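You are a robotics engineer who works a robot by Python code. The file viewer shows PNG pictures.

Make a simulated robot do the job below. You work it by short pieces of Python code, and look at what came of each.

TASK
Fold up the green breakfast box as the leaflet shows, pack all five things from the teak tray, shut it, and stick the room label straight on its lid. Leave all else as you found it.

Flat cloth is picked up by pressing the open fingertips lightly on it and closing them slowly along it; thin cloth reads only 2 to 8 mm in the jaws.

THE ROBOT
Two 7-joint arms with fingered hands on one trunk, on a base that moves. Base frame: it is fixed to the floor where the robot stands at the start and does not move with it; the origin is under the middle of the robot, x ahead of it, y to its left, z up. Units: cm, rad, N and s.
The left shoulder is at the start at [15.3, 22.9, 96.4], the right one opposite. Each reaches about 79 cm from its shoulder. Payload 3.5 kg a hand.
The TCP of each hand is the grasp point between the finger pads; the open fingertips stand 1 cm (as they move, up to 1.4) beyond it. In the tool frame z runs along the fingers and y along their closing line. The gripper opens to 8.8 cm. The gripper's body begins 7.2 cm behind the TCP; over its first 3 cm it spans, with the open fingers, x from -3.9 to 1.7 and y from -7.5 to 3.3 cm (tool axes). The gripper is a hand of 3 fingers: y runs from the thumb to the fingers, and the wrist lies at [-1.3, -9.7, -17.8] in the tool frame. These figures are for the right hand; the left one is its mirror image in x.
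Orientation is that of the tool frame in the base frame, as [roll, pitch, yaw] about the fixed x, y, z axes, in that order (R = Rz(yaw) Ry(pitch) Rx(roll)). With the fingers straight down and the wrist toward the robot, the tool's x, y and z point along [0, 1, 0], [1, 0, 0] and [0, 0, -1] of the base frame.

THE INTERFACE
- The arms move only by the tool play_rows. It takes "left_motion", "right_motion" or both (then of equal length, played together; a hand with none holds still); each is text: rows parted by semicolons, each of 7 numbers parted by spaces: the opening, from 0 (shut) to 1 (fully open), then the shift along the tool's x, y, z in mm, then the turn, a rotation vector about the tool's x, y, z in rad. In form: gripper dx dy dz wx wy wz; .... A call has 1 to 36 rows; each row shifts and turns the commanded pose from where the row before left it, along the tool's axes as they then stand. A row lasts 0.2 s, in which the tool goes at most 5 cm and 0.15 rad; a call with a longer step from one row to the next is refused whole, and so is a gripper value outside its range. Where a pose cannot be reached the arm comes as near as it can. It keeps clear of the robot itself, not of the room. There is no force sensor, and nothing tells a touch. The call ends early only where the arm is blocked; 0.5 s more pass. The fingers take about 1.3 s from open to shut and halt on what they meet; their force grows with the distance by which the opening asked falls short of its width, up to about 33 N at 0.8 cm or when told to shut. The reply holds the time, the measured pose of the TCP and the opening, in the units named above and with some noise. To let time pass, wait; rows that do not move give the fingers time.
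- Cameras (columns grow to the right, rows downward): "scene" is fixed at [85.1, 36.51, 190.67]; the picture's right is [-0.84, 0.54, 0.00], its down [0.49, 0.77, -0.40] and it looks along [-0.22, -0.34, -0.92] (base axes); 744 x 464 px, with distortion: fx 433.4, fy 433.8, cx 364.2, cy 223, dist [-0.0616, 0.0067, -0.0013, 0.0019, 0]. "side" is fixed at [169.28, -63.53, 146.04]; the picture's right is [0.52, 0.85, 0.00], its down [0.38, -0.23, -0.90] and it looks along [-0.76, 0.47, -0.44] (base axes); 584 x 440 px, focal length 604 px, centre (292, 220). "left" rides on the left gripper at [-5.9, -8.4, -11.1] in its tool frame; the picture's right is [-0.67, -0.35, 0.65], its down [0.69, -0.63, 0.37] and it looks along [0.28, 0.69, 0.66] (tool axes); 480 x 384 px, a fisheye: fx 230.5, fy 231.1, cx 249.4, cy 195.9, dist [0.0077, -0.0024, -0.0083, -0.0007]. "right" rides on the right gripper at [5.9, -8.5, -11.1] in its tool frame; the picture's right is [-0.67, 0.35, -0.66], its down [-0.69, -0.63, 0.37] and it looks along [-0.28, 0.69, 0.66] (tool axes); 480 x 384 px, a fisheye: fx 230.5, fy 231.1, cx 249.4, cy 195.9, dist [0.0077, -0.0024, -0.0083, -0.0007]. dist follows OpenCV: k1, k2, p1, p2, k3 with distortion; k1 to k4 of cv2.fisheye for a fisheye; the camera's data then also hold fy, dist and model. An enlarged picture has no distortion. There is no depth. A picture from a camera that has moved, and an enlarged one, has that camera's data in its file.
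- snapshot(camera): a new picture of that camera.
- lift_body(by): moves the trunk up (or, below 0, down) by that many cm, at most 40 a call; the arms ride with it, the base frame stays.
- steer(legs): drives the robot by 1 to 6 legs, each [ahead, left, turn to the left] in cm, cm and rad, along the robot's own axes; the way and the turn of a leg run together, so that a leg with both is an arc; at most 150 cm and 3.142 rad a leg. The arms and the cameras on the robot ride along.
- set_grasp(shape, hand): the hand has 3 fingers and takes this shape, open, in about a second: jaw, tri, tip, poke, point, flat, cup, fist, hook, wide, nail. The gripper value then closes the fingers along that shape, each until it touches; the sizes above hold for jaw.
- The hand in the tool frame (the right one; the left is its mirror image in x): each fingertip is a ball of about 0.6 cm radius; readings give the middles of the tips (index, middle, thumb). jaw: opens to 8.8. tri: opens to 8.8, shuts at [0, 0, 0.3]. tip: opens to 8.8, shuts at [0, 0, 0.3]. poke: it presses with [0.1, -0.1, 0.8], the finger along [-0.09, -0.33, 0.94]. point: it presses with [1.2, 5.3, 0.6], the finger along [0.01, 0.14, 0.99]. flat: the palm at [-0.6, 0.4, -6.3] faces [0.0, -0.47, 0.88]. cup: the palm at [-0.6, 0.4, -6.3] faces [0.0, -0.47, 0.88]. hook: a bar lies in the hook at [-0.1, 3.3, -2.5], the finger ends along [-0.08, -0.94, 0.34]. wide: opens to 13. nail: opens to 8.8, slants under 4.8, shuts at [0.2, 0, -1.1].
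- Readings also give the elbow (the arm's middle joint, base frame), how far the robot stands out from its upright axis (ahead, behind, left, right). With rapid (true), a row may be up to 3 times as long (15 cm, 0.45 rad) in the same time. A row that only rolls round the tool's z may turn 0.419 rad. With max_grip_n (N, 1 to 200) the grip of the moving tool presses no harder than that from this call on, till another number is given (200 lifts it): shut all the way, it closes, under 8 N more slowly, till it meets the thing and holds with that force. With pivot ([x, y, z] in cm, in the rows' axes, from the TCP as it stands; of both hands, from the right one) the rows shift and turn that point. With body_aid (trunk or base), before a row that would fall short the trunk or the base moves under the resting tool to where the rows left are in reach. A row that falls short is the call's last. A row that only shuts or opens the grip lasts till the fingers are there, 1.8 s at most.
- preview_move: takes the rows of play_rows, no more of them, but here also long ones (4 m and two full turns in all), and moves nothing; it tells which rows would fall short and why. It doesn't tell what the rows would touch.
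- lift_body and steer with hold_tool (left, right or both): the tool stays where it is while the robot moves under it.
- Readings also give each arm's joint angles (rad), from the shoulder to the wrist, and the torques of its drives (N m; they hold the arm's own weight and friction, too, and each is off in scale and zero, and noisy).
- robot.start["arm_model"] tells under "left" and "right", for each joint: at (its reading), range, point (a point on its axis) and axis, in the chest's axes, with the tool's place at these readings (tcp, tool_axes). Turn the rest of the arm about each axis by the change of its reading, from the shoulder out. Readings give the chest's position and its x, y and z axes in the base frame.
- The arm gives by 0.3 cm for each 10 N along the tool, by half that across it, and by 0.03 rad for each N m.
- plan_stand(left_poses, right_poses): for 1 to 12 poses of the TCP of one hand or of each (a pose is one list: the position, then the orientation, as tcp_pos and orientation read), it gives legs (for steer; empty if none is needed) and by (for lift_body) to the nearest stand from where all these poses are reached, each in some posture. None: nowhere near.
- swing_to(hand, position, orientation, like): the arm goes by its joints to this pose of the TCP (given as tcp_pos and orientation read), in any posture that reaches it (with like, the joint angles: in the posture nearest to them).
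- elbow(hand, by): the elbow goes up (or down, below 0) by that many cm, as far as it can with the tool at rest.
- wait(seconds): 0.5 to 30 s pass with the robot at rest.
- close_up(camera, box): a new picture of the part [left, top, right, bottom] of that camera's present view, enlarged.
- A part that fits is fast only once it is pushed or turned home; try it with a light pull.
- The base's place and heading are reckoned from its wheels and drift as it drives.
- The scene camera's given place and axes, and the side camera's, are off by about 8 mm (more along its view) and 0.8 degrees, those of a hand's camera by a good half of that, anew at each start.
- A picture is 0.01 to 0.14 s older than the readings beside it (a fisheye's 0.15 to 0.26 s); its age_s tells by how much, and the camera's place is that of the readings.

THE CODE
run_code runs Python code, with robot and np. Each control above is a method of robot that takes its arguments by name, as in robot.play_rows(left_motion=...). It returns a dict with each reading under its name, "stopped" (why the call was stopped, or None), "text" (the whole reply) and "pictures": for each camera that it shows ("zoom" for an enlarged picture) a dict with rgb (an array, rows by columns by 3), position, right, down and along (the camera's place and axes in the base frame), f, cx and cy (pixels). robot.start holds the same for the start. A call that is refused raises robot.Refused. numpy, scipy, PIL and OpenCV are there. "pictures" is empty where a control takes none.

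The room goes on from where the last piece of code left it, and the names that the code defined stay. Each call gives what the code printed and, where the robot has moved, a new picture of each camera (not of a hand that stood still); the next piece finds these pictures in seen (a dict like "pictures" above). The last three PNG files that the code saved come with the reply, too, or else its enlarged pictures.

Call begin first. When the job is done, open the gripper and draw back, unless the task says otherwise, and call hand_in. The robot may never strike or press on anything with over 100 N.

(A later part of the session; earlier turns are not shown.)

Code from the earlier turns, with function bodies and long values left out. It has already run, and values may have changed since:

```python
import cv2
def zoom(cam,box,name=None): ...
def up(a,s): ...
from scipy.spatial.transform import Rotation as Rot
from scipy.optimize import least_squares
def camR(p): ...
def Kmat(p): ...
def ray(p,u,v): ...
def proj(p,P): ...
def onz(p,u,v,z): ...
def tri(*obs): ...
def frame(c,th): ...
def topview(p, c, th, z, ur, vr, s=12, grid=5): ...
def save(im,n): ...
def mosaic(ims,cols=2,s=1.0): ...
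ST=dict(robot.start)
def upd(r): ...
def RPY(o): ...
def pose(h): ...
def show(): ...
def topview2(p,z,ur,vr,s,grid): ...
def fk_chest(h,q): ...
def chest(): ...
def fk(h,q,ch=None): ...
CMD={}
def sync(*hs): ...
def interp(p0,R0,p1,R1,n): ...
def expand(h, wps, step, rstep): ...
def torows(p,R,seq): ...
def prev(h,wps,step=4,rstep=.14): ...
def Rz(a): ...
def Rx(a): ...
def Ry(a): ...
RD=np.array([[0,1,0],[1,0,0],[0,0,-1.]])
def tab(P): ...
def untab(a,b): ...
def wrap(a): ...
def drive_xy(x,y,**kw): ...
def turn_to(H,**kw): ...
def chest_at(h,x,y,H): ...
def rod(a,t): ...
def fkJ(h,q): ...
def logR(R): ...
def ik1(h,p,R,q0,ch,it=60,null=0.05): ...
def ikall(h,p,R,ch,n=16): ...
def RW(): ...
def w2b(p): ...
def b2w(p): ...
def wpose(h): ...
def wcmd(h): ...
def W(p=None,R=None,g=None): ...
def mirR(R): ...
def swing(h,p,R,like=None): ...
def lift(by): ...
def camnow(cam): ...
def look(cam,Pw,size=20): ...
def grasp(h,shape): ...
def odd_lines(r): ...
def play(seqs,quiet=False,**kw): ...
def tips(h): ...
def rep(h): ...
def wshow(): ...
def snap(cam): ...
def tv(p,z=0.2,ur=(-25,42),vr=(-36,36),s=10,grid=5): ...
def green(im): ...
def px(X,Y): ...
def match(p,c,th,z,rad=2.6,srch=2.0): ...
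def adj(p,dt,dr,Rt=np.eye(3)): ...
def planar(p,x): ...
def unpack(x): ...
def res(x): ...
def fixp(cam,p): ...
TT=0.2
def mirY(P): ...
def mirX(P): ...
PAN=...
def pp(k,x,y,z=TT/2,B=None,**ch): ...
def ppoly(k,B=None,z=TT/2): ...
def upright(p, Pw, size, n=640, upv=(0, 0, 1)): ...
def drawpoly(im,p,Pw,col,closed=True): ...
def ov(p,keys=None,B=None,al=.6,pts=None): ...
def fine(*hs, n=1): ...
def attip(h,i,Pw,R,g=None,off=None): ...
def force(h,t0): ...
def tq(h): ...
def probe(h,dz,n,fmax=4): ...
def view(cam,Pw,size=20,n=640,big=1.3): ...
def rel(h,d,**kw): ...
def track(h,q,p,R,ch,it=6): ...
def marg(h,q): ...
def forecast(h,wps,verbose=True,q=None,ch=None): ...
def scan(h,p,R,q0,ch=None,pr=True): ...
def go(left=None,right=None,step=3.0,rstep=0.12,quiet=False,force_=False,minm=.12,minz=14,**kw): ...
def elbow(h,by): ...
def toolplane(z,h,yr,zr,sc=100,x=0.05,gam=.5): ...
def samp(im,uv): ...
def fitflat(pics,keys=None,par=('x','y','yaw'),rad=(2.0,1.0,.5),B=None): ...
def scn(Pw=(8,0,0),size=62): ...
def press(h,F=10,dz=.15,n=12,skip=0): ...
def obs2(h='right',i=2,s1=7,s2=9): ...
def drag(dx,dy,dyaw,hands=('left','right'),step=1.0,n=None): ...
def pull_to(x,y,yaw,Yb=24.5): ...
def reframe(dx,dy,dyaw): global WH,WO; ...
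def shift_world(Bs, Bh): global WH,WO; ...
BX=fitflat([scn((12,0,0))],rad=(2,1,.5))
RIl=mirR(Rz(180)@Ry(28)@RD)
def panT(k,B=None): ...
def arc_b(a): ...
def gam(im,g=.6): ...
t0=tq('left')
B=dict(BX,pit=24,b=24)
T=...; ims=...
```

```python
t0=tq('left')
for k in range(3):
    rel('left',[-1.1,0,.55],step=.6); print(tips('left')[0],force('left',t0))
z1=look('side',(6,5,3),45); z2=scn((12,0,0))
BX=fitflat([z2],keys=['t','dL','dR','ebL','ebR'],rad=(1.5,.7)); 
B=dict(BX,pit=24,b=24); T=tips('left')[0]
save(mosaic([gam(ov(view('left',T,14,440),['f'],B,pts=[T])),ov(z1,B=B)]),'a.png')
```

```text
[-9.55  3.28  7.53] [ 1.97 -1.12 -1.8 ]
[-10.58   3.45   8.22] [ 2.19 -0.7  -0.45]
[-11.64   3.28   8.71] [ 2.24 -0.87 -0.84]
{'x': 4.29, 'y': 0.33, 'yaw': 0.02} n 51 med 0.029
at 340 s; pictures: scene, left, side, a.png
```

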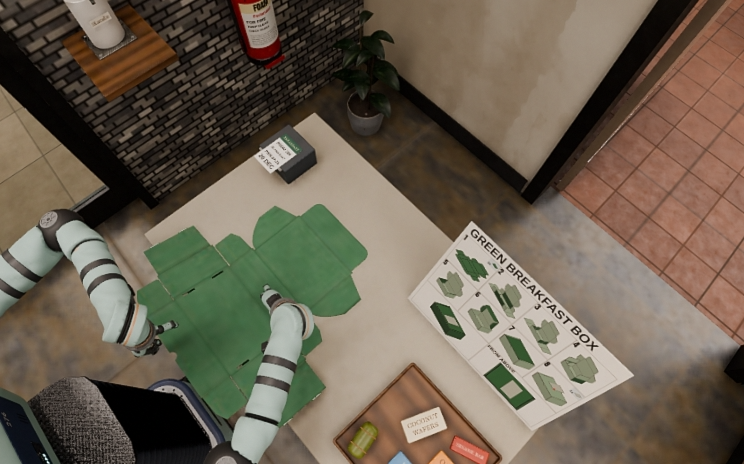

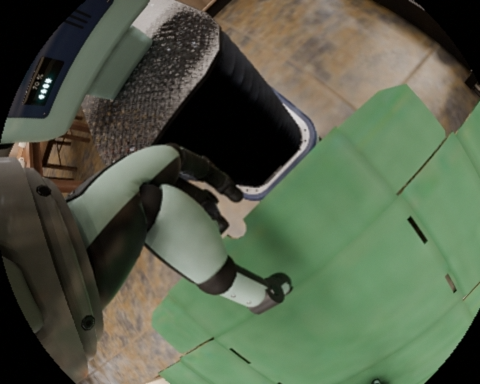

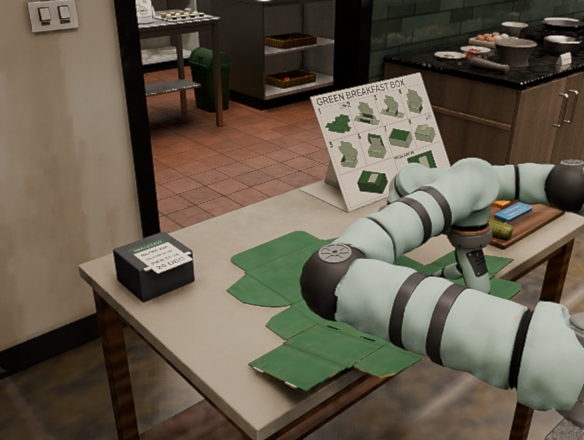

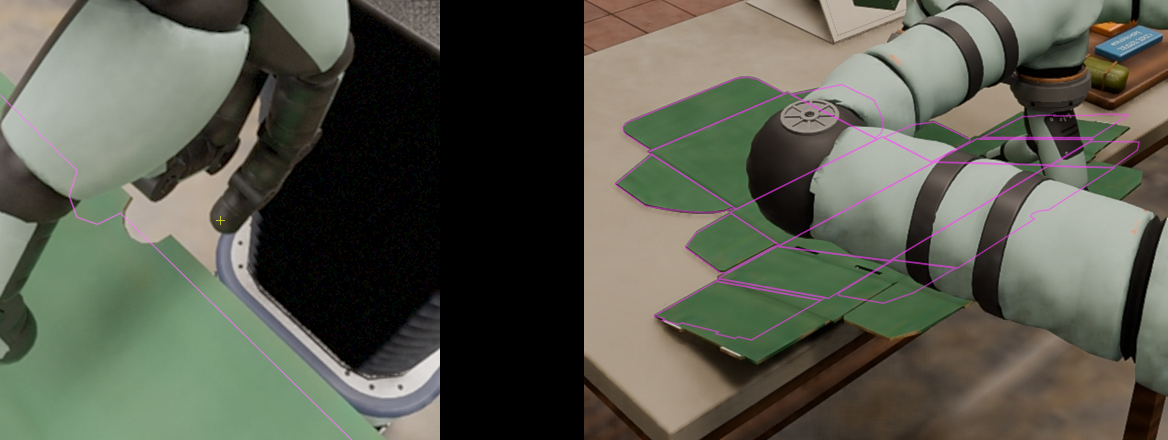

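```python
def fitpts(obs,par,B=None,link=None):
    # obs: (picture,panel,(x,y),(u,v))
    B=dict(B or BX)
    def mk(x):
        Bq=dict(B,**dict(zip(par,map(float,x))))
        if link: link(Bq)
        return Bq
    def rs(x):
        Bq=mk(x); out=[]
        for p,k,q,uv in obs:
            o,d=ray(p,*uv); P=w2b(pp(k,q[0],q[1],q[2] if len(q)>2 else TT/2,B=Bq))-o; out+=list(P-d*(P@d))
        return np.array(out)
    so=least_squares(rs,[B[k] for k in par]); Bq=mk(so.x)
    print({k:round(Bq[k],1) for k in par},'res',np.round(np.linalg.norm(so.fun.reshape(-1,3),axis=1),2)); return Bq
def lk(B): B['b']=B['pit']
B=fitpts([(z1,'iL',(-7.33,28.48),(754-584,361)),(z1,'efL',(-13.9,19.5),(887-584,337)),(z1,'efL',(-8.5,19.5),(841-584,319)),(z1,'iR',(-7.33,-28.48),(1130-584,127)),(z1,'efR',(-13.9,-19.5),(1142-584,169))],['pit','f'],dict(BX,pit=15),lk)
save(up(ov(z1,B=B),1.5),'a.png')
```

```text
{'pit': 17.3, 'f': -4.9} res [0.2  0.25 0.3  0.28 0.1 ]
at 340 s; pictures: a.png
```

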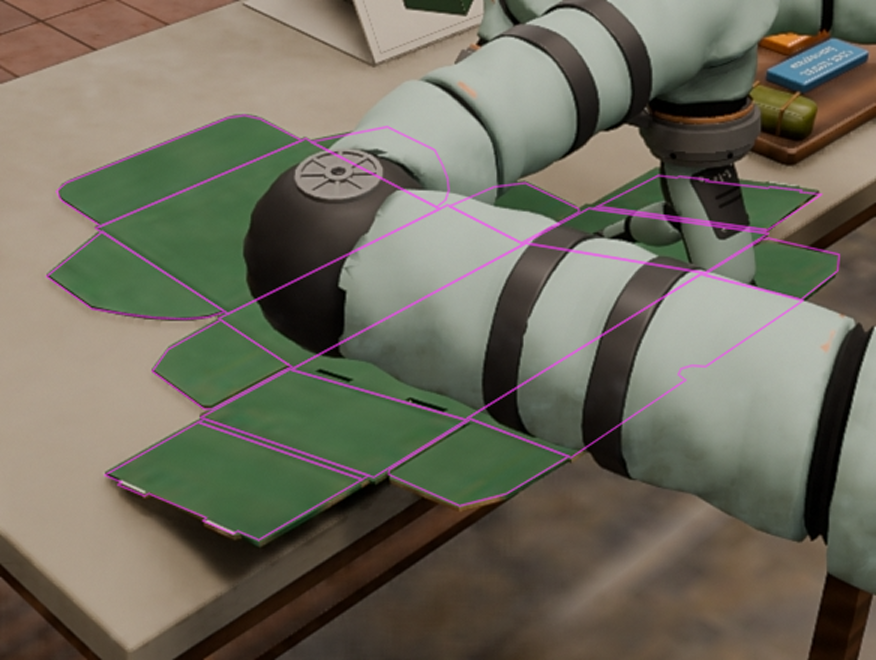

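```python
BX=B; rel('left',[-3,0,0]); grasp('left','hook'); sync('left')
def arc_b(a,ins=1.1,dz=-.65): return pp('f',-15.64+ins,3.0,dz,pit=a,f=0)
go(left=[attip('left',0,arc_b(12,-2.5),RIl)],quiet=True,step=2); fine('left')
go(left=[attip('left',0,arc_b(12,1.1),RIl)]+[attip('left',0,arc_b(a),RIl) for a in range(14,53,2)],step=1.2)
i1=ov(look('side',(6,5,8),45),B=dict(BX,pit=52,b=52,f=0)); i2=gam(view('left',tips('left')[0],10,440)['rgb'])
upd(robot.wait(seconds=1.5))
go(left=[attip('left',0,arc_b(a),RIl) for a in range(50,29,-2)],step=1.2)
i3=ov(look('side',(6,5,8),45),B=dict(BX,pit=30,b=30,f=0)); i4=gam(view('left',tips('left')[0],10,440)['rgb'])
save(mosaic([i1,i2,i3,i4]),'a.png')
```

```text
left hook [[-0.71, 2.88, -1.39], [0.84, 3.12, -0.89], [-4.07, 4.11, -3.54]] 4.01
left at [ 1.17  2.68 17.4 ] err [ 0.19  0.06 -0.06] rot [-0.005, 0.003, 0.002] w 3.98 tips [[-2.03, 3.38, 17.28], [-2.0, 1.83, 16.73], [-4.16, 6.87, 18.58]] q [ 1.81  0.61 -1.1   1.5   2.62 -2.27 -1.  ]
left at [-4.27  2.63 10.8 ] err [ 0.15  0.02 -0.  ] rot [-0.005, 0.003, 0.002] w 3.98 tips [[-7.38, 3.3, 10.71], [-7.44, 1.78, 10.13], [-9.6, 6.82, 11.98]] q [ 1.65  0.62 -1.11  1.77  2.44 -2.13 -0.9 ]
at 353 s; pictures: scene, left, side, a.png
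```

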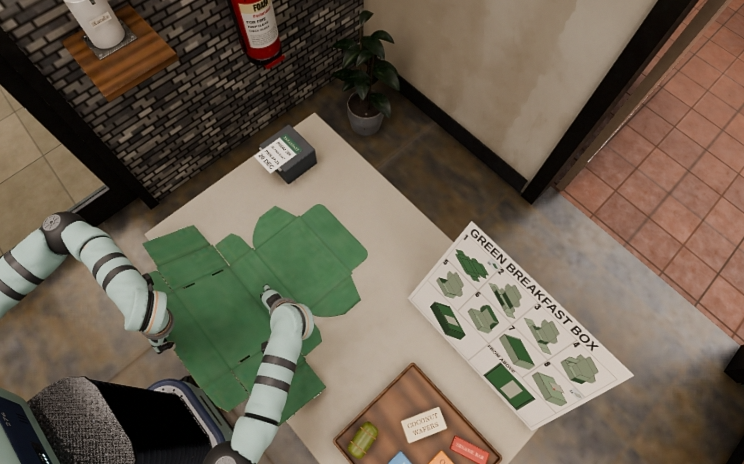

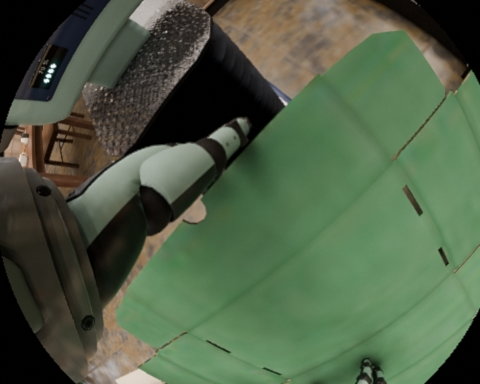

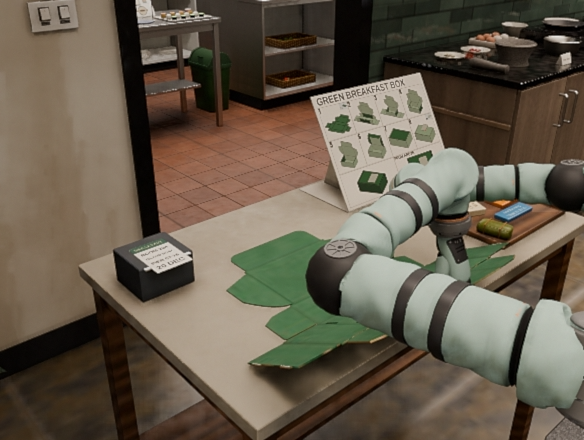

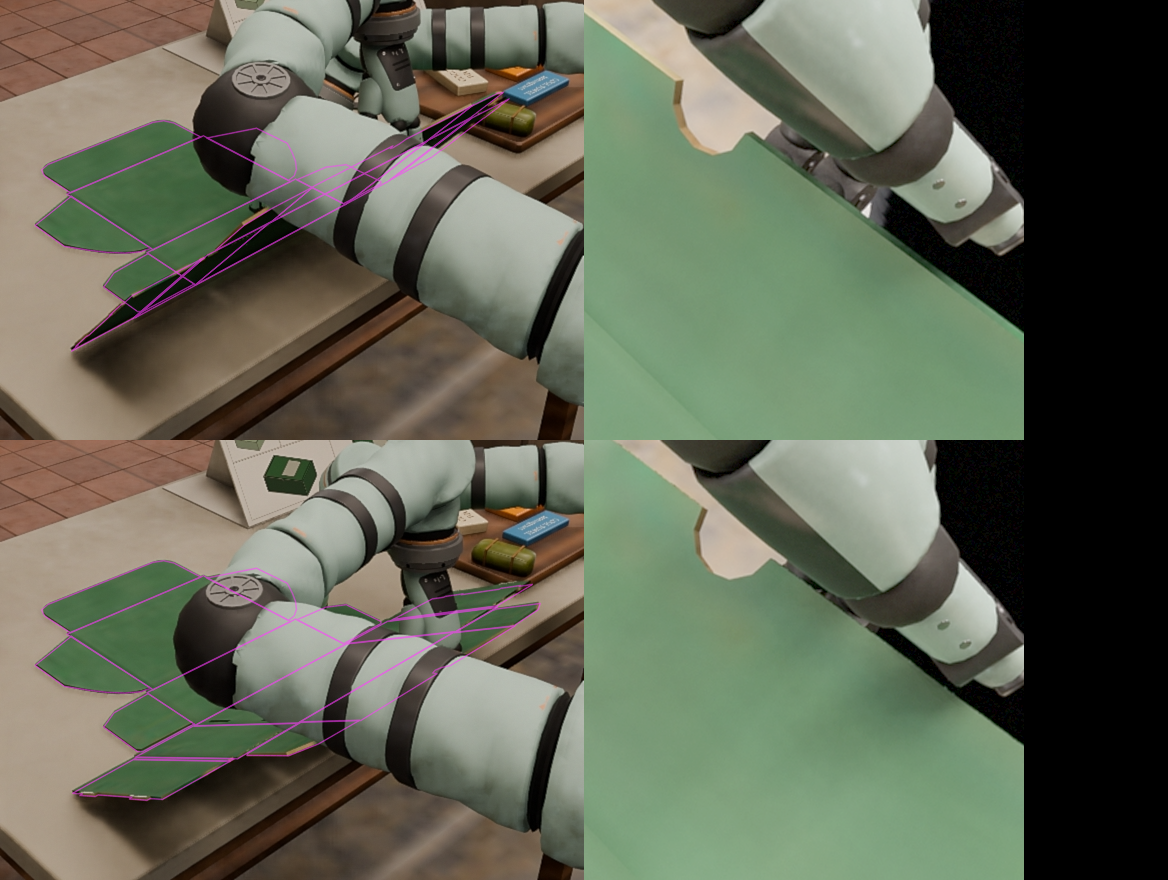

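```python
go(left=[attip('left',0,arc_b(28,-2.5),RIl)],step=.8,quiet=True); upd(robot.wait(seconds=2))
z1=look('side',(6,5,3),45)
def fitang(z,par,keys,rng_,B=None,link=None):
    pass
save(mosaic([up(ov(z1,B=dict(BX,pit=24,b=24,f=-3)),1.5)],1),'a.png')
```

```text
at 356 s; pictures: scene, left, side, a.png
```

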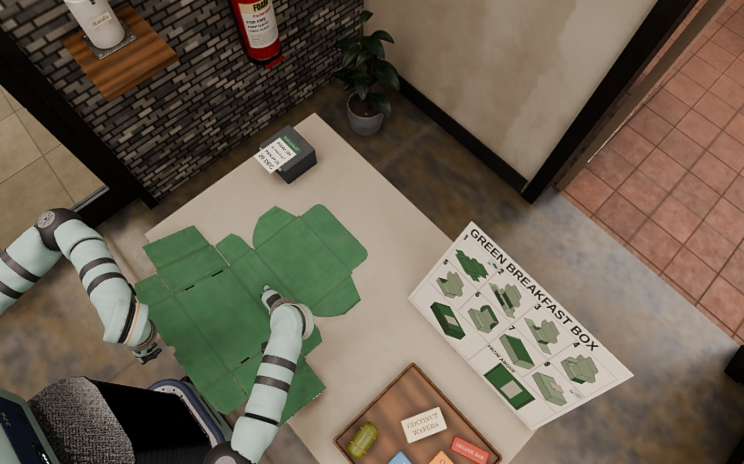

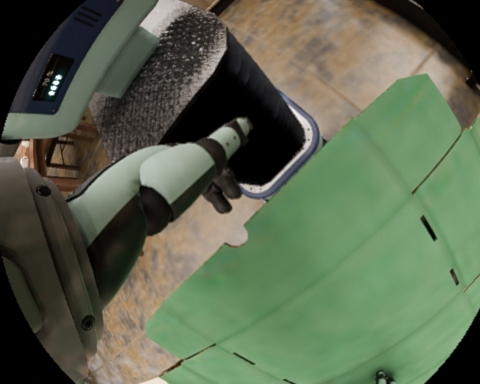

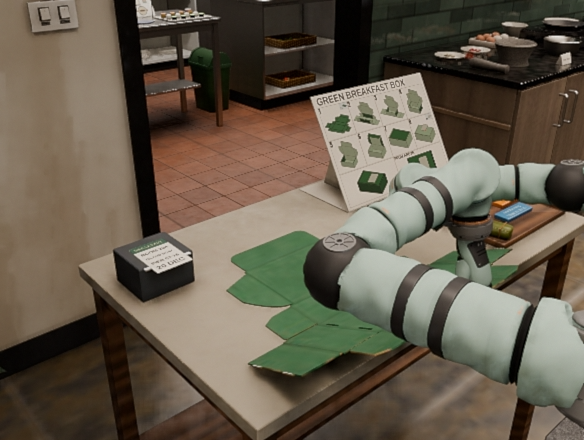

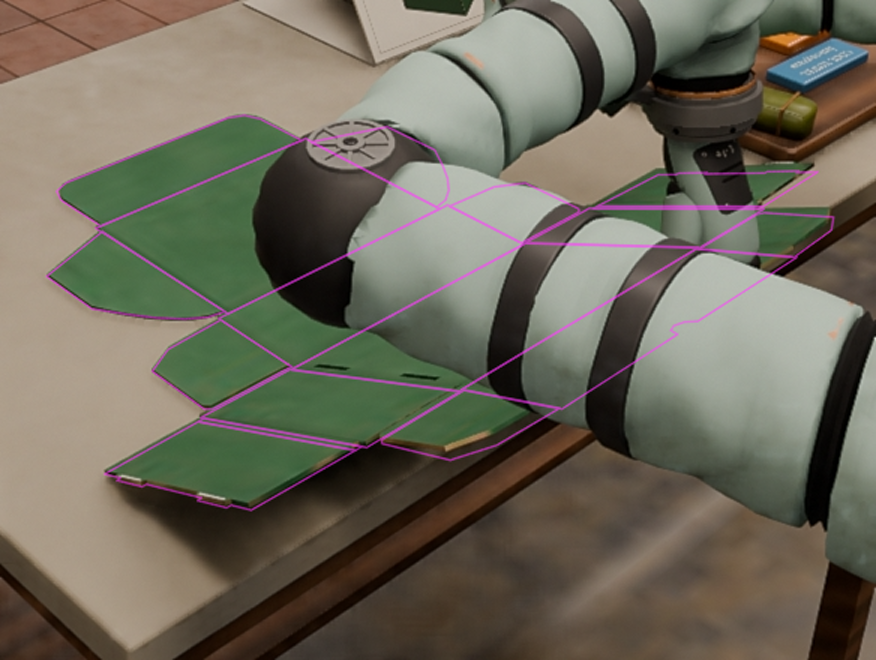

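```python
BX.update(pit=26,b=26,f=-1)
go(left=[W(wcmd('left')[0]+[-2,0,7]),W((-4,10,18),mirR(Rz(110)@Ry(20)@RD)),W((2,8,14),Rz(-80)@RD)],quiet=True); grasp('left','jaw'); sync('left')
rel('right',[0,0,6],step=1.5); sync('right'); go(right=[W((13,-16,16))],quiet=True)
RH=Rz(-80)@Ry(-1)@RD
go(left=[W(pp('base',0,4.5,pit=0)+[0,0,6],RH,.8)],quiet=True); fine('left'); go(left=W(pp('base',0,4.5,pit=0)+[0,0,1.3]),step=.8,quiet=True); press('left',9,.15)
BX.update(pit=0)
z2=scn((12,0,3)); BX=fitflat([z2],keys=['iL','iR','f','efL','efR'],rad=(2,1,.5)); z1=look('side',(20,0,5),50)
save(mosaic([ov(z2),ov(z1)]),'a.png')
```

```text
left jaw [[-0.43, 4.79, 0.29], [0.98, 4.93, 0.25], [-0.55, -4.64, 0.31]] 8.18
left press [-0.02  0.5   9.57] cmd z 0.5 tips z [0.89 0.86 0.81]
{'x': 4.02, 'y': 0.31, 'yaw': -0.38} n 37 med 0.025
at 373 s; pictures: scene, right, left, side, a.png
```

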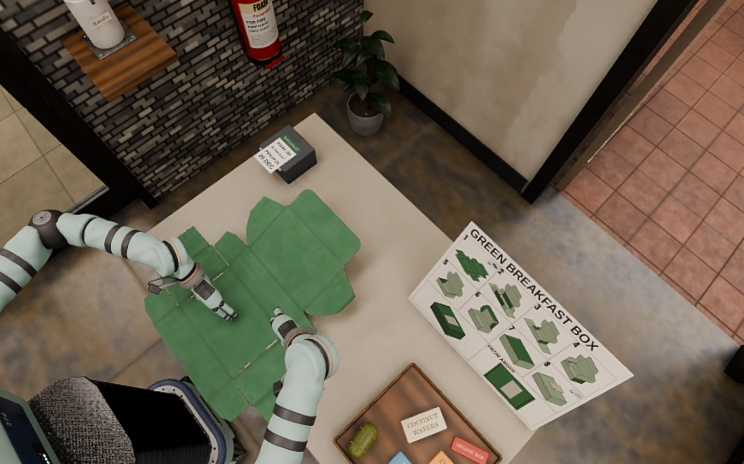

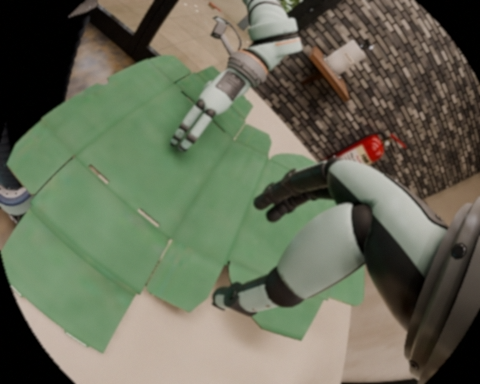

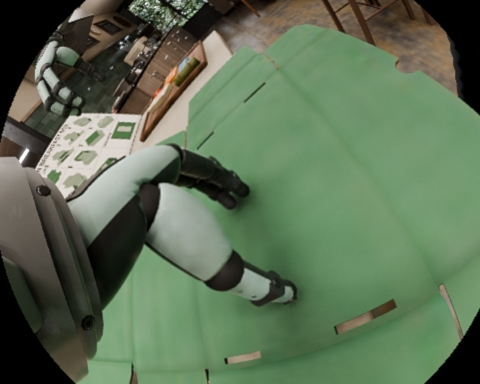

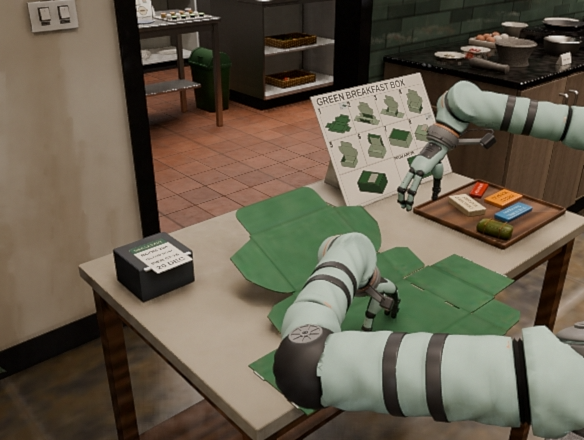

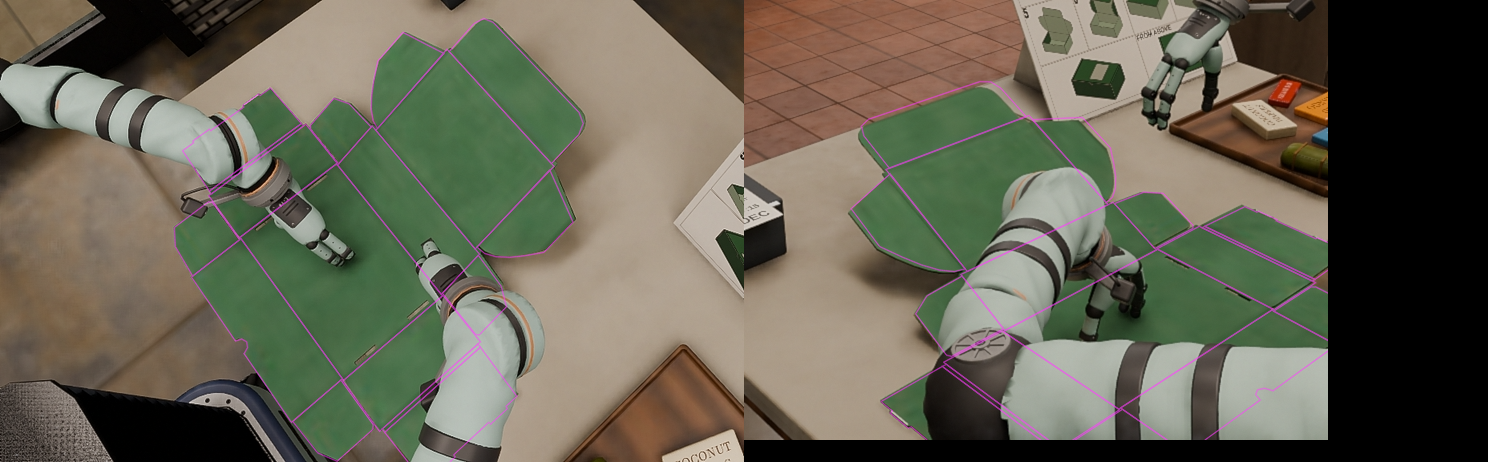

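```python
BX.update(b=25,l=-3)
def chain(a,b,L,out):
    a=np.array(a,float);b=np.array(b,float); d=np.linalg.norm(b-a); u=(b-a)/d
    o=np.array(out,float); o=o-u*(o@u); o/=np.linalg.norm(o)+1e-9
    l1=L[0]; l2=L[1]; d=min(d,l1+l2-1e-3); x=(l1*l1-l2*l2+d*d)/(2*d); return a+u*x+o*np.sqrt(max(l1*l1-x*x,0))
def handmodel(h,ft=None):
    ft=np.array(ST[h+'_fingertips'] if ft is None else ft,float).copy()
    if h=='left': ft[:,0]*=-1
    S=[]
    def cap(n,a,b,r,k=4):
        for t in np.linspace(0,1,k): S.append((n,np.array(a,float)*(1-t)+np.array(b,float)*t,r))
    for n,m,t in(('idx',(.9,2.7,-6.25),ft[0]),('mid',(-.95,2.9,-6.5),ft[1])):
        d=np.linalg.norm(t-np.array(m)); j=chain(m,t,(3.75,min(3.5,2.2+d*.19)),(0,1,.6)); cap(n,m,j,.8); cap(n,j,(j+t)/2+.15*np.array([0,.7,.7]),.68,2); S.append((n+'tip',t,.6))
    tb=(.4,-2.3,-7.6); j=chain(tb,ft[2],(3.7,4.4),(0,-1,0)); cap('thb',tb,j,1.35,3); cap('thb',j,(j+2*ft[2])/3,.75,3); S.append(('thbtip',ft[2],.6))
    cap('palm',(.6,1.9,-7.2),(0,-3.5,-11),1.4); cap('palm',(-1.3,1.9,-7.2),(-2,-3.5,-11),1.4)
    S.append(('flange',np.array([-1.2,-6.3,-13]),3.9)); S.append(('wrist',np.array([-1.3,-9.7,-17.8]),5.3)); S.append(('cam',np.array([6.2,-9.2,-11.9]),2.2)); S.append(('cam',np.array([3.5,-8,-12.8]),1.2))
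    P=np.array([s[1] for s in S])
    if h=='left': P[:,0]*=-1
    return [s[0] for s in S],P,np.array([s[2] for s in S])
def pdist(k,B,P):
    R,t=panT(k,B); Q=(P-t)@R; poly=np.array(PAN[k][3],np.float32)
    d2=np.array([max(0,-cv2.pointPolygonTest(poly,(float(q[0]),float(q[1])),True)) for q in Q]); return np.hypot(d2,Q[:,2]-TT/2)-TT/2
def bodyW(h,pR=None,ft=None,q=None):
    n,P,r=handmodel(h,ft); p,R=(wpose(h) if pR is None else (b2w(pR[0]),RW().T@pR[1])); P=p+P@R.T
    if q is not None:
        J=b2w(fk(h,q)[2]); E=J[3]; Wr=P[n.index('wrist')]
        for t in np.linspace(0,.85,7): P=np.vstack([P,E*(1-t)+Wr*t]); r=np.r_[r,6.2 if t==0 else 5]; n=n+['fore']
    return n,P,r
def clear(h,pR=None,B=None,ft=None,q=None,lim=1.0,other=None):
    B=B or BX; n,P,r=bodyW(h,pR,ft,q); out={}
    def put(name,d):
        for i in np.where(d<lim)[0]: key=n[i]+'-'+name; out[key]=min(out.get(key,9),round(float(d[i]),1))
    for k in PAN: put(k,pdist(k,B,P)-r)
    put('table',np.hypot(np.maximum(0,-P[:,0]),np.maximum(P[:,2],0))-r)
    if other is not None: put('other',(np.linalg.norm(P[:,None]-other[1][None],axis=2)-other[2][None]).min(1)-r)
    return out
def path_q(h,wps):
    q=np.array(ST[h+'_joint angles']); ch=chest(); out=[]; p0,R0=CMD[h]
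    for w in wps:
        p1=p0 if w[0] is None else w[0]; R1=R0 if w[1] is None else w[1]
        n=max(1,int(max(np.linalg.norm(p1-p0)/3,np.linalg.norm(logR(R0.T@R1))/.12))+1)
        for p,R in interp(p0,R0,p1,R1,n): q,e,P,sv=track(h,q,p,R,ch)
        out.append(q.copy()); p0,R0=p1,R1
    return out
def Rdir(z,ny):
    z=np.array(z,float); z/=np.linalg.norm(z); y=np.array(ny,float); y=y-z*(y@z); y/=np.linalg.norm(y); return np.c_[np.cross(y,z),y,z]
grasp('right','point'); sync('right'); go(right=W(g=1),quiet=True); FP=np.array(ST['right_fingertips']); print(FP)
FC=np.array([[-.5,.6,.3],[.9,.6,.3],[0,-.7,.3]])
RLow=Rz(-50)@Ry(-30)@RD; wL=W(pp('base',0,3)+[0,0,1.0],RLow); qL=path_q('left',[wL])[0]; forecast('left',wL)
for b in(100,120,135): print('left',b,clear('left',wL,dict(BX,b=b,l=0),FC,qL,1.5))
def bpose(b):
    roll=np.interp(b,[25,100],[55,5]); pit=np.interp(b,[25,100],[18,15]); 
    R=Rdir(Rz(8)@Rx(-pit)@np.array([0,1.,0]),Ry(roll)@np.array([1.,0,0])); return attip('right',0,pp('dR',19.9,-13.2,-.65,b=b,l=0),R,off=FP[0])
bs=[20,30,45,60,75,90,105,120,135]; wp=[bpose(b) for b in bs]; forecast('right',wp); oth=bodyW('left',wL,FC,qL)
for b,w_,q in zip(bs,wp,path_q('right',wp)): print(b,q,clear('right',w_,dict(BX,b=b,l=0),FP,q,1.0,oth))
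```

```text
right point [[1.18, 5.61, -0.22], [-0.79, -0.71, -4.42], [1.54, 2.85, -2.31]] 0.0
[[ 0.99  5.33  0.  ]
 [-0.77 -0.68 -4.76]
 [ 1.36  2.66 -2.26]]
left {'margin': 0.58, 'joint': 4.0, 'row': 6.0, 'n': 7.0, 'elbowZ': 10.2, 'err': 0.17, 'sv': 6.3} end q [ 0.84  0.81 -0.82  1.93  0.79 -0.63  0.54] elbow [-21.88  41.34  10.21]
left 100 {'idxtip-base': 0.3, 'midtip-base': 0.3, 'thb-base': 0.6, 'thbtip-base': -0.3, 'idxtip-table': 0.5, 'midtip-table': 0.5, 'thb-table': 0.8, 'thbtip-table': -0.1}
left 120 {'idxtip-base': 0.3, 'midtip-base': 0.3, 'thb-base': 0.6, 'thbtip-base': -0.3, 'palm-l': 1.5, 'idxtip-table': 0.5, 'midtip-table': 0.5, 'thb-table': 0.8, 'thbtip-table': -0.1}
left 135 {'idxtip-base': 0.3, 'midtip-base': 0.3, 'thb-base': 0.6, 'thbtip-base': -0.3, 'mid-b': 0.8, 'idx-l': 0.0, 'mid-l': -0.6, 'palm-l': -1.5, 'flange-l': 0.3, 'palm-dL': 0.7, 'flange-dL': -0.0, 'wrist-dL': -0.7, 'idxtip-table': 0.5, 'midtip-table': 0.5, 'thb-table': 0.8, 'thbtip-table': -0.1}
right {'margin': 0.01, 'joint': 5.0, 'row': 20.0, 'n': 36.0, 'elbowZ': 21.3, 'err': 0.0, 'sv': 5.3} end q [ 0.73  1.37 -0.85  2.05  2.7  -0.21  0.12] elbow [-28.88 -50.97  21.34]
20 [ 1.63  0.85 -1.64  0.93  2.86 -0.96  1.27] {'idx-dR': -0.7, 'idxtip-dR': 0.0}
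30 [ 1.65  0.93 -1.63  1.06  2.82 -0.89  1.24] {'idx-dR': -0.9, 'idxtip-dR': 0.1}
45 [ 1.62  1.07 -1.58  1.28  2.75 -0.71  1.09] {'idx-dR': -0.6, 'idxtip-dR': 0.1}
60 [ 1.54  1.18 -1.49  1.48  2.7  -0.56  0.92] {'idx-dR': -0.6, 'idxtip-dR': 0.1}
75 [ 1.4   1.27 -1.35  1.65  2.68 -0.44  0.7 ] {'idx-dR': -0.7, 'idxtip-dR': 0.1}
90 [ 1.17  1.31 -1.14  1.77  2.7  -0.36  0.44] {'idx-dR': -0.4, 'idxtip-dR': 0.1, 'thbtip-dR': 0.8}
105 [ 0.95  1.32 -0.95  1.87  2.72 -0.32  0.24] {'idx-dR': -0.1, 'idxtip-dR': 0.1, 'thbtip-dR': 0.4}
120 [ 0.85  1.36 -0.91  1.98  2.71 -0.25  0.19] {'idx-dR': 0.1, 'idxtip-dR': 0.1, 'thb-dR': 0.7, 'thbtip-dR': -0.1}
135 [ 0.73  1.37 -0.85  2.05  2.7  -0.21  0.12] {'idx-dR': 0.4, 'idxtip-dR': 0.0, 'mid-dR': 0.6, 'thb-dR': -0.1, 'thbtip-dR': -0.7}
at 376 s; pictures: scene, right, side
```

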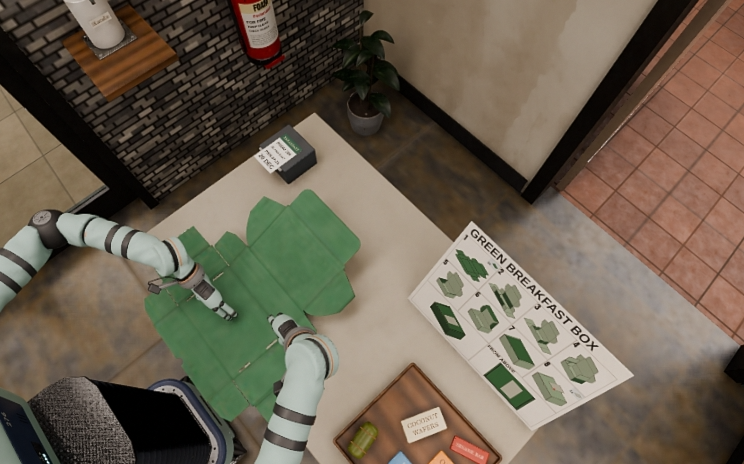

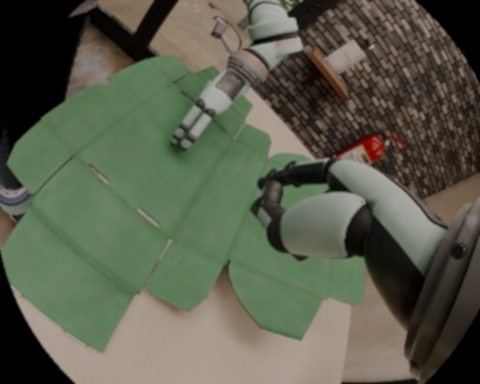

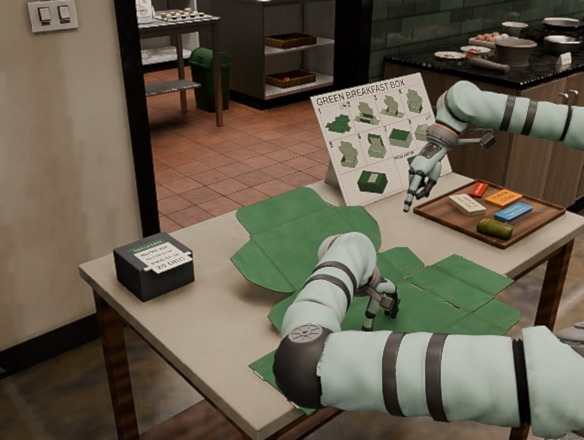

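```python
def bestposture(h,wps,n=14,top=4,ch=None):
    ch=ch or chest(); res_=[]
    starts=[]
    for q,mg,P in ikall(h,wps[0][0],wps[0][1],ch,n):
        starts.append(q); starts+=[t[1] for t in scan(h,wps[0][0],wps[0][1],q,ch,False)[::3]]
    uniq=[]
    for q in starts:
        if not any(np.abs(q-u).max()<.25 for u in uniq): uniq.append(q)
    for q0 in uniq:
        q=q0.copy(); p0,R0=wps[0][:2]; mm=9; ez=99; sv_=99; er=0
        for w in wps:
            k=max(1,int(max(np.linalg.norm(w[0]-p0)/4,np.linalg.norm(logR(R0.T@w[1]))/.2))+1)
            for p,R in interp(p0,R0,w[0],w[1],k):
                q,e,P,sv=track(h,q,p,R,ch,4); mm=min(mm,marg(h,q)[0]); ez=min(ez,b2w(P[3])[2]); sv_=min(sv_,sv); er=max(er,e)
            p0,R0=w[:2]
        if er<.5: res_.append((min(mm,.7)+min(ez-22,0)*.04+min(sv_-5,0)*.1,q0,q,mm,ez,sv_))
    res_.sort(key=lambda t:-t[0])
    for t in res_[:top]: print('  start',t[1],'end',t[2],'margin %.2f elbowZ %.0f sv %.1f'%t[3:])
    return res_
def bpose(b,r0=55,r1=15,pit=20,yw=5,Y=-13.6):
    roll=np.interp(b,[25,100],[r0,r1])
    R=Rdir(Rz(yw)@Rx(-pit)@np.array([0,1.,0]),Ry(roll)@np.array([1.,0,0])); return attip('right',0,pp('dR',20.0,Y,-.65,b=b,l=0),R,off=FP[0])
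for kw in(dict(),dict(pit=35,r0=40,r1=10),dict(pit=40,r0=25,r1=0,yw=15)):
    print(kw); wp=[bpose(b,**kw) for b in bs]; rs_=bestposture('right',wp,10,3)
    for b,w_ in list(zip(bs,wp))[::2]: print('    ',b,clear('right',w_,dict(BX,b=max(b,25),l=0),FP,None,.6))
```

```text
{}
  start [ 1.28  0.75 -0.76  1.    2.04 -1.28  1.72] end [ 0.5   1.18 -0.41  2.14  1.58 -0.63  1.48] margin 0.37 elbowZ 16 sv 5.8
  start [ 1.4   0.84 -1.09  1.01 -1.47  1.1  -2.12] end [ 0.82  1.44 -0.88  2.16 -1.76  0.25 -1.76] margin 0.35 elbowZ 23 sv 2.4
  start [ 1.64  0.89 -1.63  1.01 -0.88  0.87 -2.24] end [ 1.33  1.53 -1.51  2.17 -0.92 -0.04 -2.37] margin 0.34 elbowZ 28 sv 2.4
     20 {'idx-dR': -0.2}
     45 {'idx-dR': -0.9, 'idxtip-dR': 0.1}
     75 {'idx-dR': -0.7, 'idxtip-dR': 0.1}
     105 {'idx-dR': -0.4, 'idxtip-dR': 0.0, 'thbtip-dR': 0.3}
     135 {'idx-dR': 0.5, 'idxtip-dR': 0.0, 'mid-dR': 0.2, 'thb-dR': -0.7, 'thbtip-dR': -0.3}
{'pit': 35, 'r0': 40, 'r1': 10}
  start [ 1.3   0.87 -0.97  1.23  1.81 -1.    1.57] end [ 0.82  1.4  -0.76  2.22  1.3  -0.58  1.7 ] margin 0.30 elbowZ 21 sv 5.6
  start [ 1.24  0.83 -0.85  1.23 -1.98  1.08 -2.14] end [ 0.67  1.3  -0.56  2.21 -2.15  0.72 -1.87] margin 0.31 elbowZ 19 sv 6.6
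  start [ 1.44  0.93 -1.26  1.24 -1.61  0.82 -2.06] end [ 1.1   1.5  -1.12  2.23 -2.21  0.4  -1.5 ] margin 0.29 elbowZ 24 sv 4.0
     20 {'idx-dR': -0.8}
     45 {'idx-dR': -0.5, 'idxtip-dR': 0.1}
     75 {'idx-dR': -0.5, 'idxtip-dR': 0.1}
     105 {'idx-dR': -0.6, 'idxtip-dR': 0.0, 'thbtip-dR': 0.4, 'palm-dR': 0.3}
     135 {'idxtip-dR': 0.1, 'mid-dR': -0.4, 'thb-dR': -0.7, 'thbtip-dR': -0.2}
{'pit': 40, 'r0': 25, 'r1': 0, 'yw': 15}
  start [ 1.32  0.86 -0.99  1.13  2.   -1.01  1.1 ] end [ 0.93  1.43 -0.85  2.11  1.74 -0.59  1.16] margin 0.40 elbowZ 21 sv 5.5
  start [ 1.4   0.91 -1.19  1.13 -1.49  0.9  -2.58] end [ 1.11  1.49 -1.08  2.12 -1.62  0.46 -2.26] margin 0.39 elbowZ 23 sv 4.4
  start [ 1.23  0.8  -0.78  1.12 -1.89  1.14 -2.61] end [ 0.68  1.24 -0.48  2.1  -1.88  0.87 -2.38] margin 0.39 elbowZ 18 sv 7.4
     20 {'idx-dR': -0.9}
     45 {'idx-dR': -0.5, 'idxtip-dR': 0.1}
     75 {'idx-dR': -0.9, 'idxtip-dR': 0.0}
     105 {'idx-dR': -0.1, 'idxtip-dR': 0.1, 'mid-dR': 0.2, 'thbtip-dR': 0.1, 'palm-dR': 0.1}
     135 {'idxtip-dR': 0.0, 'mid-dR': -0.5, 'thb-dR': -0.7, 'thbtip-dR': -0.0}
at 376 s; pictures: none, as the robot has not moved
```

```python
def bpose(b,p=25,Y=-14.0,al=(45,0,-25),yw=0,dz=-.7):
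    a=np.interp(b,[25,90,135],al); R=Rz(BX['yaw'])@Ry(a)@Rz(yw)@Rdir([0,np.cos(np.radians(p)),-np.sin(np.radians(p))],[1,0,0])
    return attip('right',0,pp('dR',20.0,Y,dz,b=b,l=0),R,off=FP[0])
for kw in(dict(yw=5),dict(yw=5,p=32,al=(40,0,-28))):
    print(kw); wp=[bpose(b,**kw) for b in bs]; rs_=bestposture('right',wp,10,3)
    for b,w_ in list(zip(bs,wp)): print('    ',b,clear('right',w_,dict(BX,b=b,l=0),FP,None,.8))
wa=[W((19,-24,14),Rz(40)@RD)]+[(wp[0][0]+RW()@np.array([0,-6,3]),wp[0][1],None)]
forecast('right',wa); forecast('right',wa+wp)
```

```text
{'yw': 5}
  start [ 1.61  0.31  1.94  0.33 -0.08 -1.9   0.92] end [ 2.03  0.07  2.81  2.01  0.89 -3.1  -0.3 ] margin -0.25 elbowZ 23 sv 1.4
  start [ 1.67  0.35  2.38  0.33 -0.55 -1.81  0.83] end [ 2.06  0.2   2.92  2.01  0.34 -2.66 -0.83] margin -0.35 elbowZ 23 sv 1.4
  start [ 1.47  0.6  -1.04  0.33  2.74 -1.57  1.02] end [ 0.31  0.97 -0.35  2.01  2.08 -0.3  -0.08] margin 0.12 elbowZ 9 sv 1.4
     20 {'idx-dR': -0.5, 'idxtip-dR': 0.1}
     30 {'idx-dR': -0.4, 'idxtip-dR': 0.1}
     45 {'idx-dR': -0.3, 'idxtip-dR': 0.1}
     60 {'idx-dR': -0.4, 'idxtip-dR': 0.1}
     75 {'idx-dR': -0.5, 'idxtip-dR': 0.1}
     90 {'idx-dR': -0.4, 'idxtip-dR': 0.1}
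     105 {'idx-dR': -0.3, 'idxtip-dR': 0.1}
     120 {'idx-dR': -0.2, 'idxtip-dR': 0.1, 'thbtip-dR': 0.6}
     135 {'idx-dR': 0.0, 'idxtip-dR': 0.1, 'thbtip-dR': 0.4}
{'yw': 5, 'p': 32, 'al': (40, 0, -28)}
  start [ 1.46  0.61 -0.92  0.41  2.54 -1.55  0.96] end [ 0.42  1.17 -0.57  2.08  1.01 -0.01  0.85] margin 0.32 elbowZ 14 sv 2.1
  start [ 1.52  0.64 -1.26  0.41  2.85 -1.48  0.89] end [ 0.7   1.36 -0.97  2.09  1.58  0.3   0.26] margin 0.01 elbowZ 20 sv 2.1
  start [ 1.66  0.27  2.03  0.41 -0.24 -1.88  0.76] end [ 2.05  0.02  2.8   2.07  0.78 -2.89 -0.56] margin -0.23 elbowZ 23 sv 2.2
     20 {'idx-dR': -0.9, 'idxtip-dR': 0.1}
     30 {'idx-dR': -0.6, 'idxtip-dR': 0.1}
     45 {'idx-dR': -0.5, 'idxtip-dR': 0.1}
     60 {'idx-dR': -0.6, 'idxtip-dR': 0.1}
     75 {'idx-dR': -0.9, 'idxtip-dR': 0.1}
     90 {'idx-dR': -0.7, 'idxtip-dR': 0.1}
     105 {'idx-dR': -0.5, 'idxtip-dR': 0.1}
     120 {'idx-dR': -0.3, 'idxtip-dR': 0.1, 'thbtip-dR': 0.7}
     135 {'idx-dR': -0.2, 'idxtip-dR': 0.1, 'thbtip-dR': 0.5}
right {'margin': -0.14, 'joint': 5.0, 'row': 19.0, 'n': 20.0, 'elbowZ': 24.6, 'err': 0.41, 'sv': 0.0} end q [ 1.56  0.69 -1.31  0.28  3.   -1.69  0.89] elbow [-10.52 -31.5   24.56]
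right {'margin': -0.14, 'joint': 5.0, 'row': 19.0, 'n': 38.0, 'elbowZ': 16.6, 'err': 0.41, 'sv': 0.0} end q [ 0.5   1.25 -0.7   2.09  1.62  0.11  0.24] elbow [-31.65 -50.59  16.59]
at 376 s; pictures: none, as the robot has not moved
```

```python
def slerp(R0,R1,t): return R0@Rot.from_rotvec(logR(R0.T@R1)*t).as_matrix()
def bpose(b,Y=-14.0,dz=-.7):
    R1=Rdir(Rz(12)@Rx(-38)@np.array([0,1.,0]),Ry(np.interp(b,[25,100],[25,0]))@np.array([1.,0,0]))
    R2=Ry(np.interp(b,[25,90,135],(40,0,-22)))@Rz(8)@Rdir([0,np.cos(np.radians(36)),-np.sin(np.radians(36))],[1,0,0])
    R=Rz(BX['yaw'])@slerp(R1,R2,np.clip((b-60)/40,0,1))
    return attip('right',0,pp('dR',20.0,Y,dz,b=b,l=0),R,off=FP[0])
bs=[14,25,35,45,60,75,90,105,120,135]; wp=[bpose(b) for b in bs]; rs_=bestposture('right',wp,10,3)
wa=[(wp[0][0]+RW()@np.array([0,-7,5]),wp[0][1],None),(wp[0][0]+RW()@np.array([0,-5,0.3]),wp[0][1],None)]
forecast('right',wa); forecast('right',wa+wp)
for b,w_,q in zip([25,25]+bs,wa+wp,path_q('right',wa+wp)): print(b,q,clear('right',w_,dict(BX,b=max(b,25),l=-3 if b<26 else 0),FP,q,.8))
```

```text
start [ 1.56  0.94 -1.59  1.13  2.47 -0.63  0.8 ] end [ 0.92  1.46 -1.16  2.14  1.89  0.24  0.11] margin 0.37 elbowZ 25 sv 2.4
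  start [ 1.94  0.77 -2.43  1.12  0.39  0.55  2.79] end [ 0.59  1.33 -0.73  2.13  0.27 -0.08  1.79] margin 0.11 elbowZ 19 sv 4.7
  start [ 1.33  0.89 -1.12  1.13 -1.51  0.85 -2.55] end [ 0.52  1.28 -0.64  2.12 -2.31  0.12 -2.05] margin 0.39 elbowZ 18 sv 2.2
right {'margin': 0.21, 'joint': 5.0, 'row': 7.0, 'n': 18.0, 'elbowZ': 26.4, 'err': 0.0, 'sv': 6.7} end q [ 1.51  1.01 -1.53  1.09  2.58 -0.72  0.68] elbow [-14.35 -40.05  26.37]
right {'margin': 0.21, 'joint': 5.0, 'row': 7.0, 'n': 35.0, 'elbowZ': 24.4, 'err': 0.0, 'sv': 2.6} end q [ 0.89  1.45 -1.13  2.14  1.92  0.23  0.09] elbow [-28.2  -51.17  24.36]
25 [ 1.58  1.08 -1.53  1.12  2.61 -0.82  0.73] {}
25 [ 1.51  1.01 -1.53  1.09  2.58 -0.72  0.68] {}
14 [ 1.57  0.94 -1.61  1.13  2.5  -0.62  0.78] {'idx-dR': -0.5, 'thb-dR': 0.7, 'thbtip-dR': -0.4}
25 [ 1.63  0.99 -1.64  1.21  2.48 -0.61  0.84] {'idx-dR': -0.6, 'idxtip-dR': -0.1}
35 [ 1.64  1.04 -1.63  1.29  2.47 -0.59  0.82] {'idx-dR': -0.6, 'idxtip-dR': 0.1}
45 [ 1.66  1.1  -1.62  1.38  2.45 -0.56  0.81] {'idx-dR': -0.5, 'idxtip-dR': 0.1}
60 [ 1.67  1.2  -1.62  1.53  2.41 -0.51  0.78] {'idx-dR': -0.8, 'idxtip-dR': 0.1}
75 [ 1.59  1.29 -1.53  1.65  2.43 -0.48  0.66] {'idx-dR': -0.9, 'idxtip-dR': 0.1}
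90 [ 1.47  1.38 -1.44  1.82  2.38 -0.31  0.48] {'idx-dR': -0.5, 'idxtip-dR': 0.1}
105 [ 1.31  1.45 -1.35  1.98  2.27 -0.09  0.3 ] {'idx-dR': -0.4, 'idxtip-dR': 0.1, 'thbtip-dR': 0.7}
120 [ 1.13  1.48 -1.26  2.09  2.14  0.09  0.16] {'idx-dR': -0.2, 'idxtip-dR': 0.1, 'thbtip-dR': 0.4}
135 [ 0.89  1.45 -1.13  2.14  1.92  0.23  0.09] {'idx-dR': 0.1, 'idxtip-dR': 0.1, 'mid-dR': 0.6, 'thbtip-dR': 0.1}
at 376 s; pictures: none, as the robot has not moved
```

```python
w0=bpose(19); wa=[(w0[0]+RW()@np.array([0,-7,5]),w0[1],None),(w0[0]+RW()@np.array([0,-5,0.3]),w0[1],None)]
go(right=wa,quiet=True); fine('right'); go(right=w0,step=1.2)
i1=view('right',tips('right')[0],14,440)['rgb']
go(right=[bpose(b) for b in range(20,56,3)],step=1.2)
B=dict(BX,b=53,l=0); save(mosaic([gam(i1),ov(look('side',(18,0,8),50),B=B),gam(view('right',tips('right')[0],14,440)['rgb']),ov(view('left',(18,-5,8),40,440),B=B)]),'a.png')
```

```text
right at [ 18.31 -14.12   4.5 ] err [ 0.07 -0.17  0.01] rot [0.002, 0.002, -0.006] w 8.05 tips [[23.63, -14.08, 3.45], [18.16, -18.22, 7.12], [21.59, -15.27, 5.89]] q [ 1.51  0.97 -1.45  1.19  2.29 -0.68  0.95]
right at [ 14.46 -14.33   9.73] err [ 0.05  0.03 -0.23] rot [0.0, 0.002, -0.003] w 0.0 tips [[19.98, -13.71, 9.21], [14.38, -18.48, 12.26], [17.6, -15.31, 11.5]] q [ 1.56  1.16 -1.46  1.48  2.25 -0.6   0.94]
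at 385 s; pictures: scene, right, side, a.png
```

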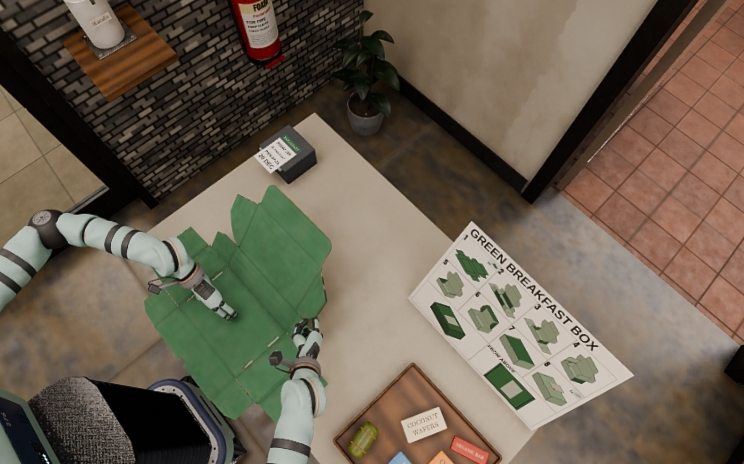

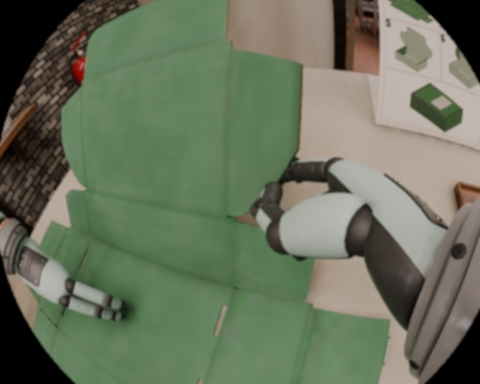

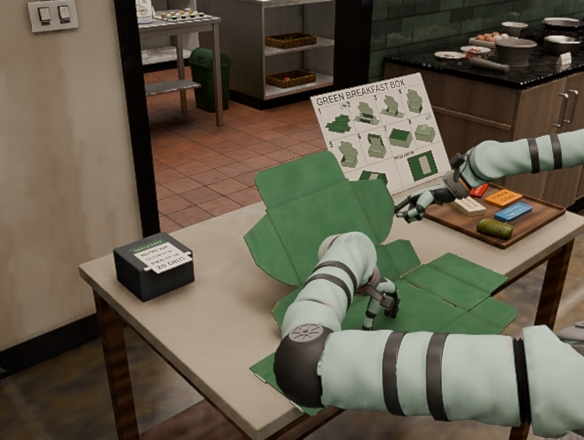

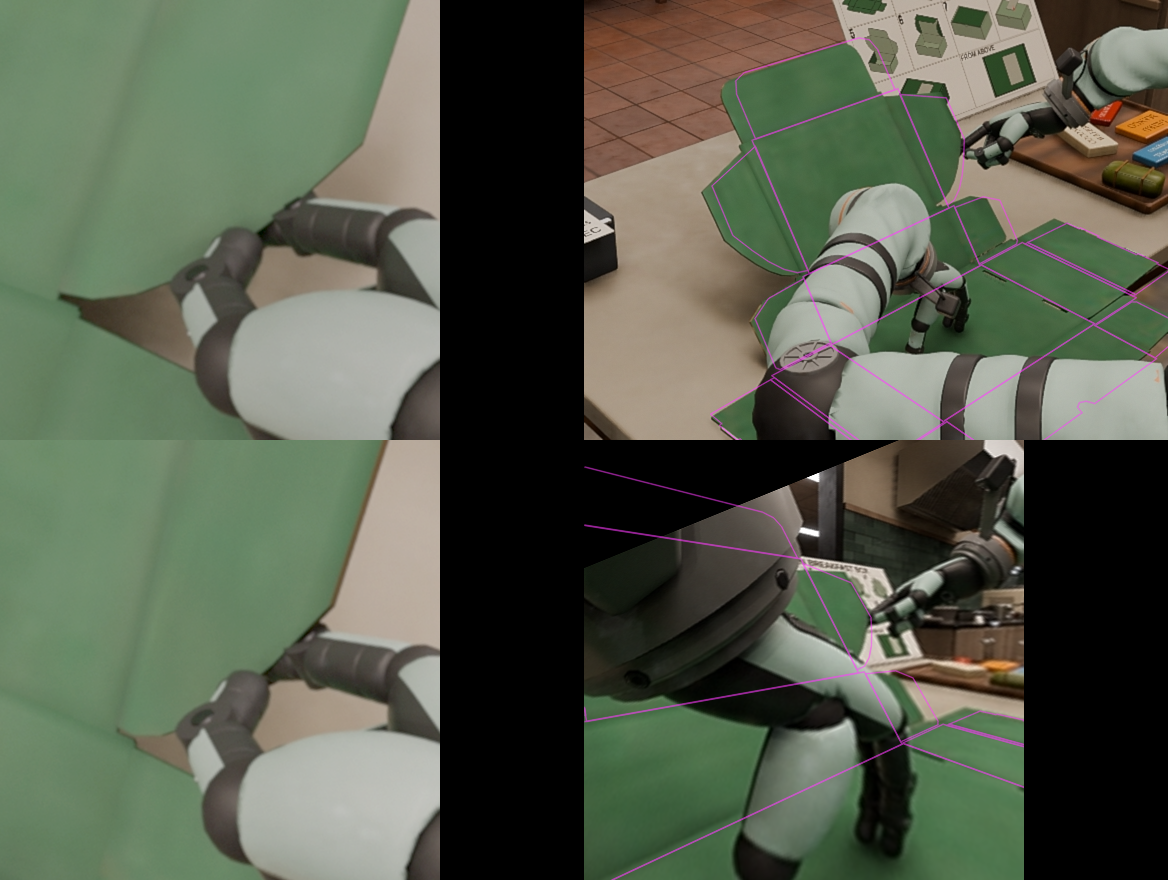

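```python
go(right=[bpose(b) for b in range(56,93,3)],step=1.2)
za=look('side',(12,0,14),48); pa=fixp('right',snap('right'))
go(right=[bpose(b) for b in range(89,49,-3)],step=1.2)
zb=look('side',(12,0,14),48); pb=fixp('right',snap('right'))
save(mosaic([ov(za,B=dict(BX,b=83,l=7)),ov(zb,B=dict(BX,b=55,l=3))],2,1.3),'a.png')
```

```text
right at [  7.04 -15.18  11.44] err [ 0.04 -0.18 -0.05] rot [-0.006, 0.002, -0.003] w 8.05 tips [[12.21, -13.94, 12.36], [6.93, -19.5, 13.69], [9.78, -15.75, 13.84]] q [ 1.34  1.39 -1.28  1.85  2.17 -0.34  0.64]
right at [ 14.87 -14.34   9.6 ] err [-0.   -0.03  0.01] rot [0.003, -0.003, 0.003] w 0.01 tips [[20.11, -13.75, 9.01], [14.8, -18.5, 12.13], [18.04, -15.12, 11.41]] q [ 1.54  1.14 -1.44  1.45  2.26 -0.62  0.94]
at 392 s; pictures: scene, right, side, a.png
```

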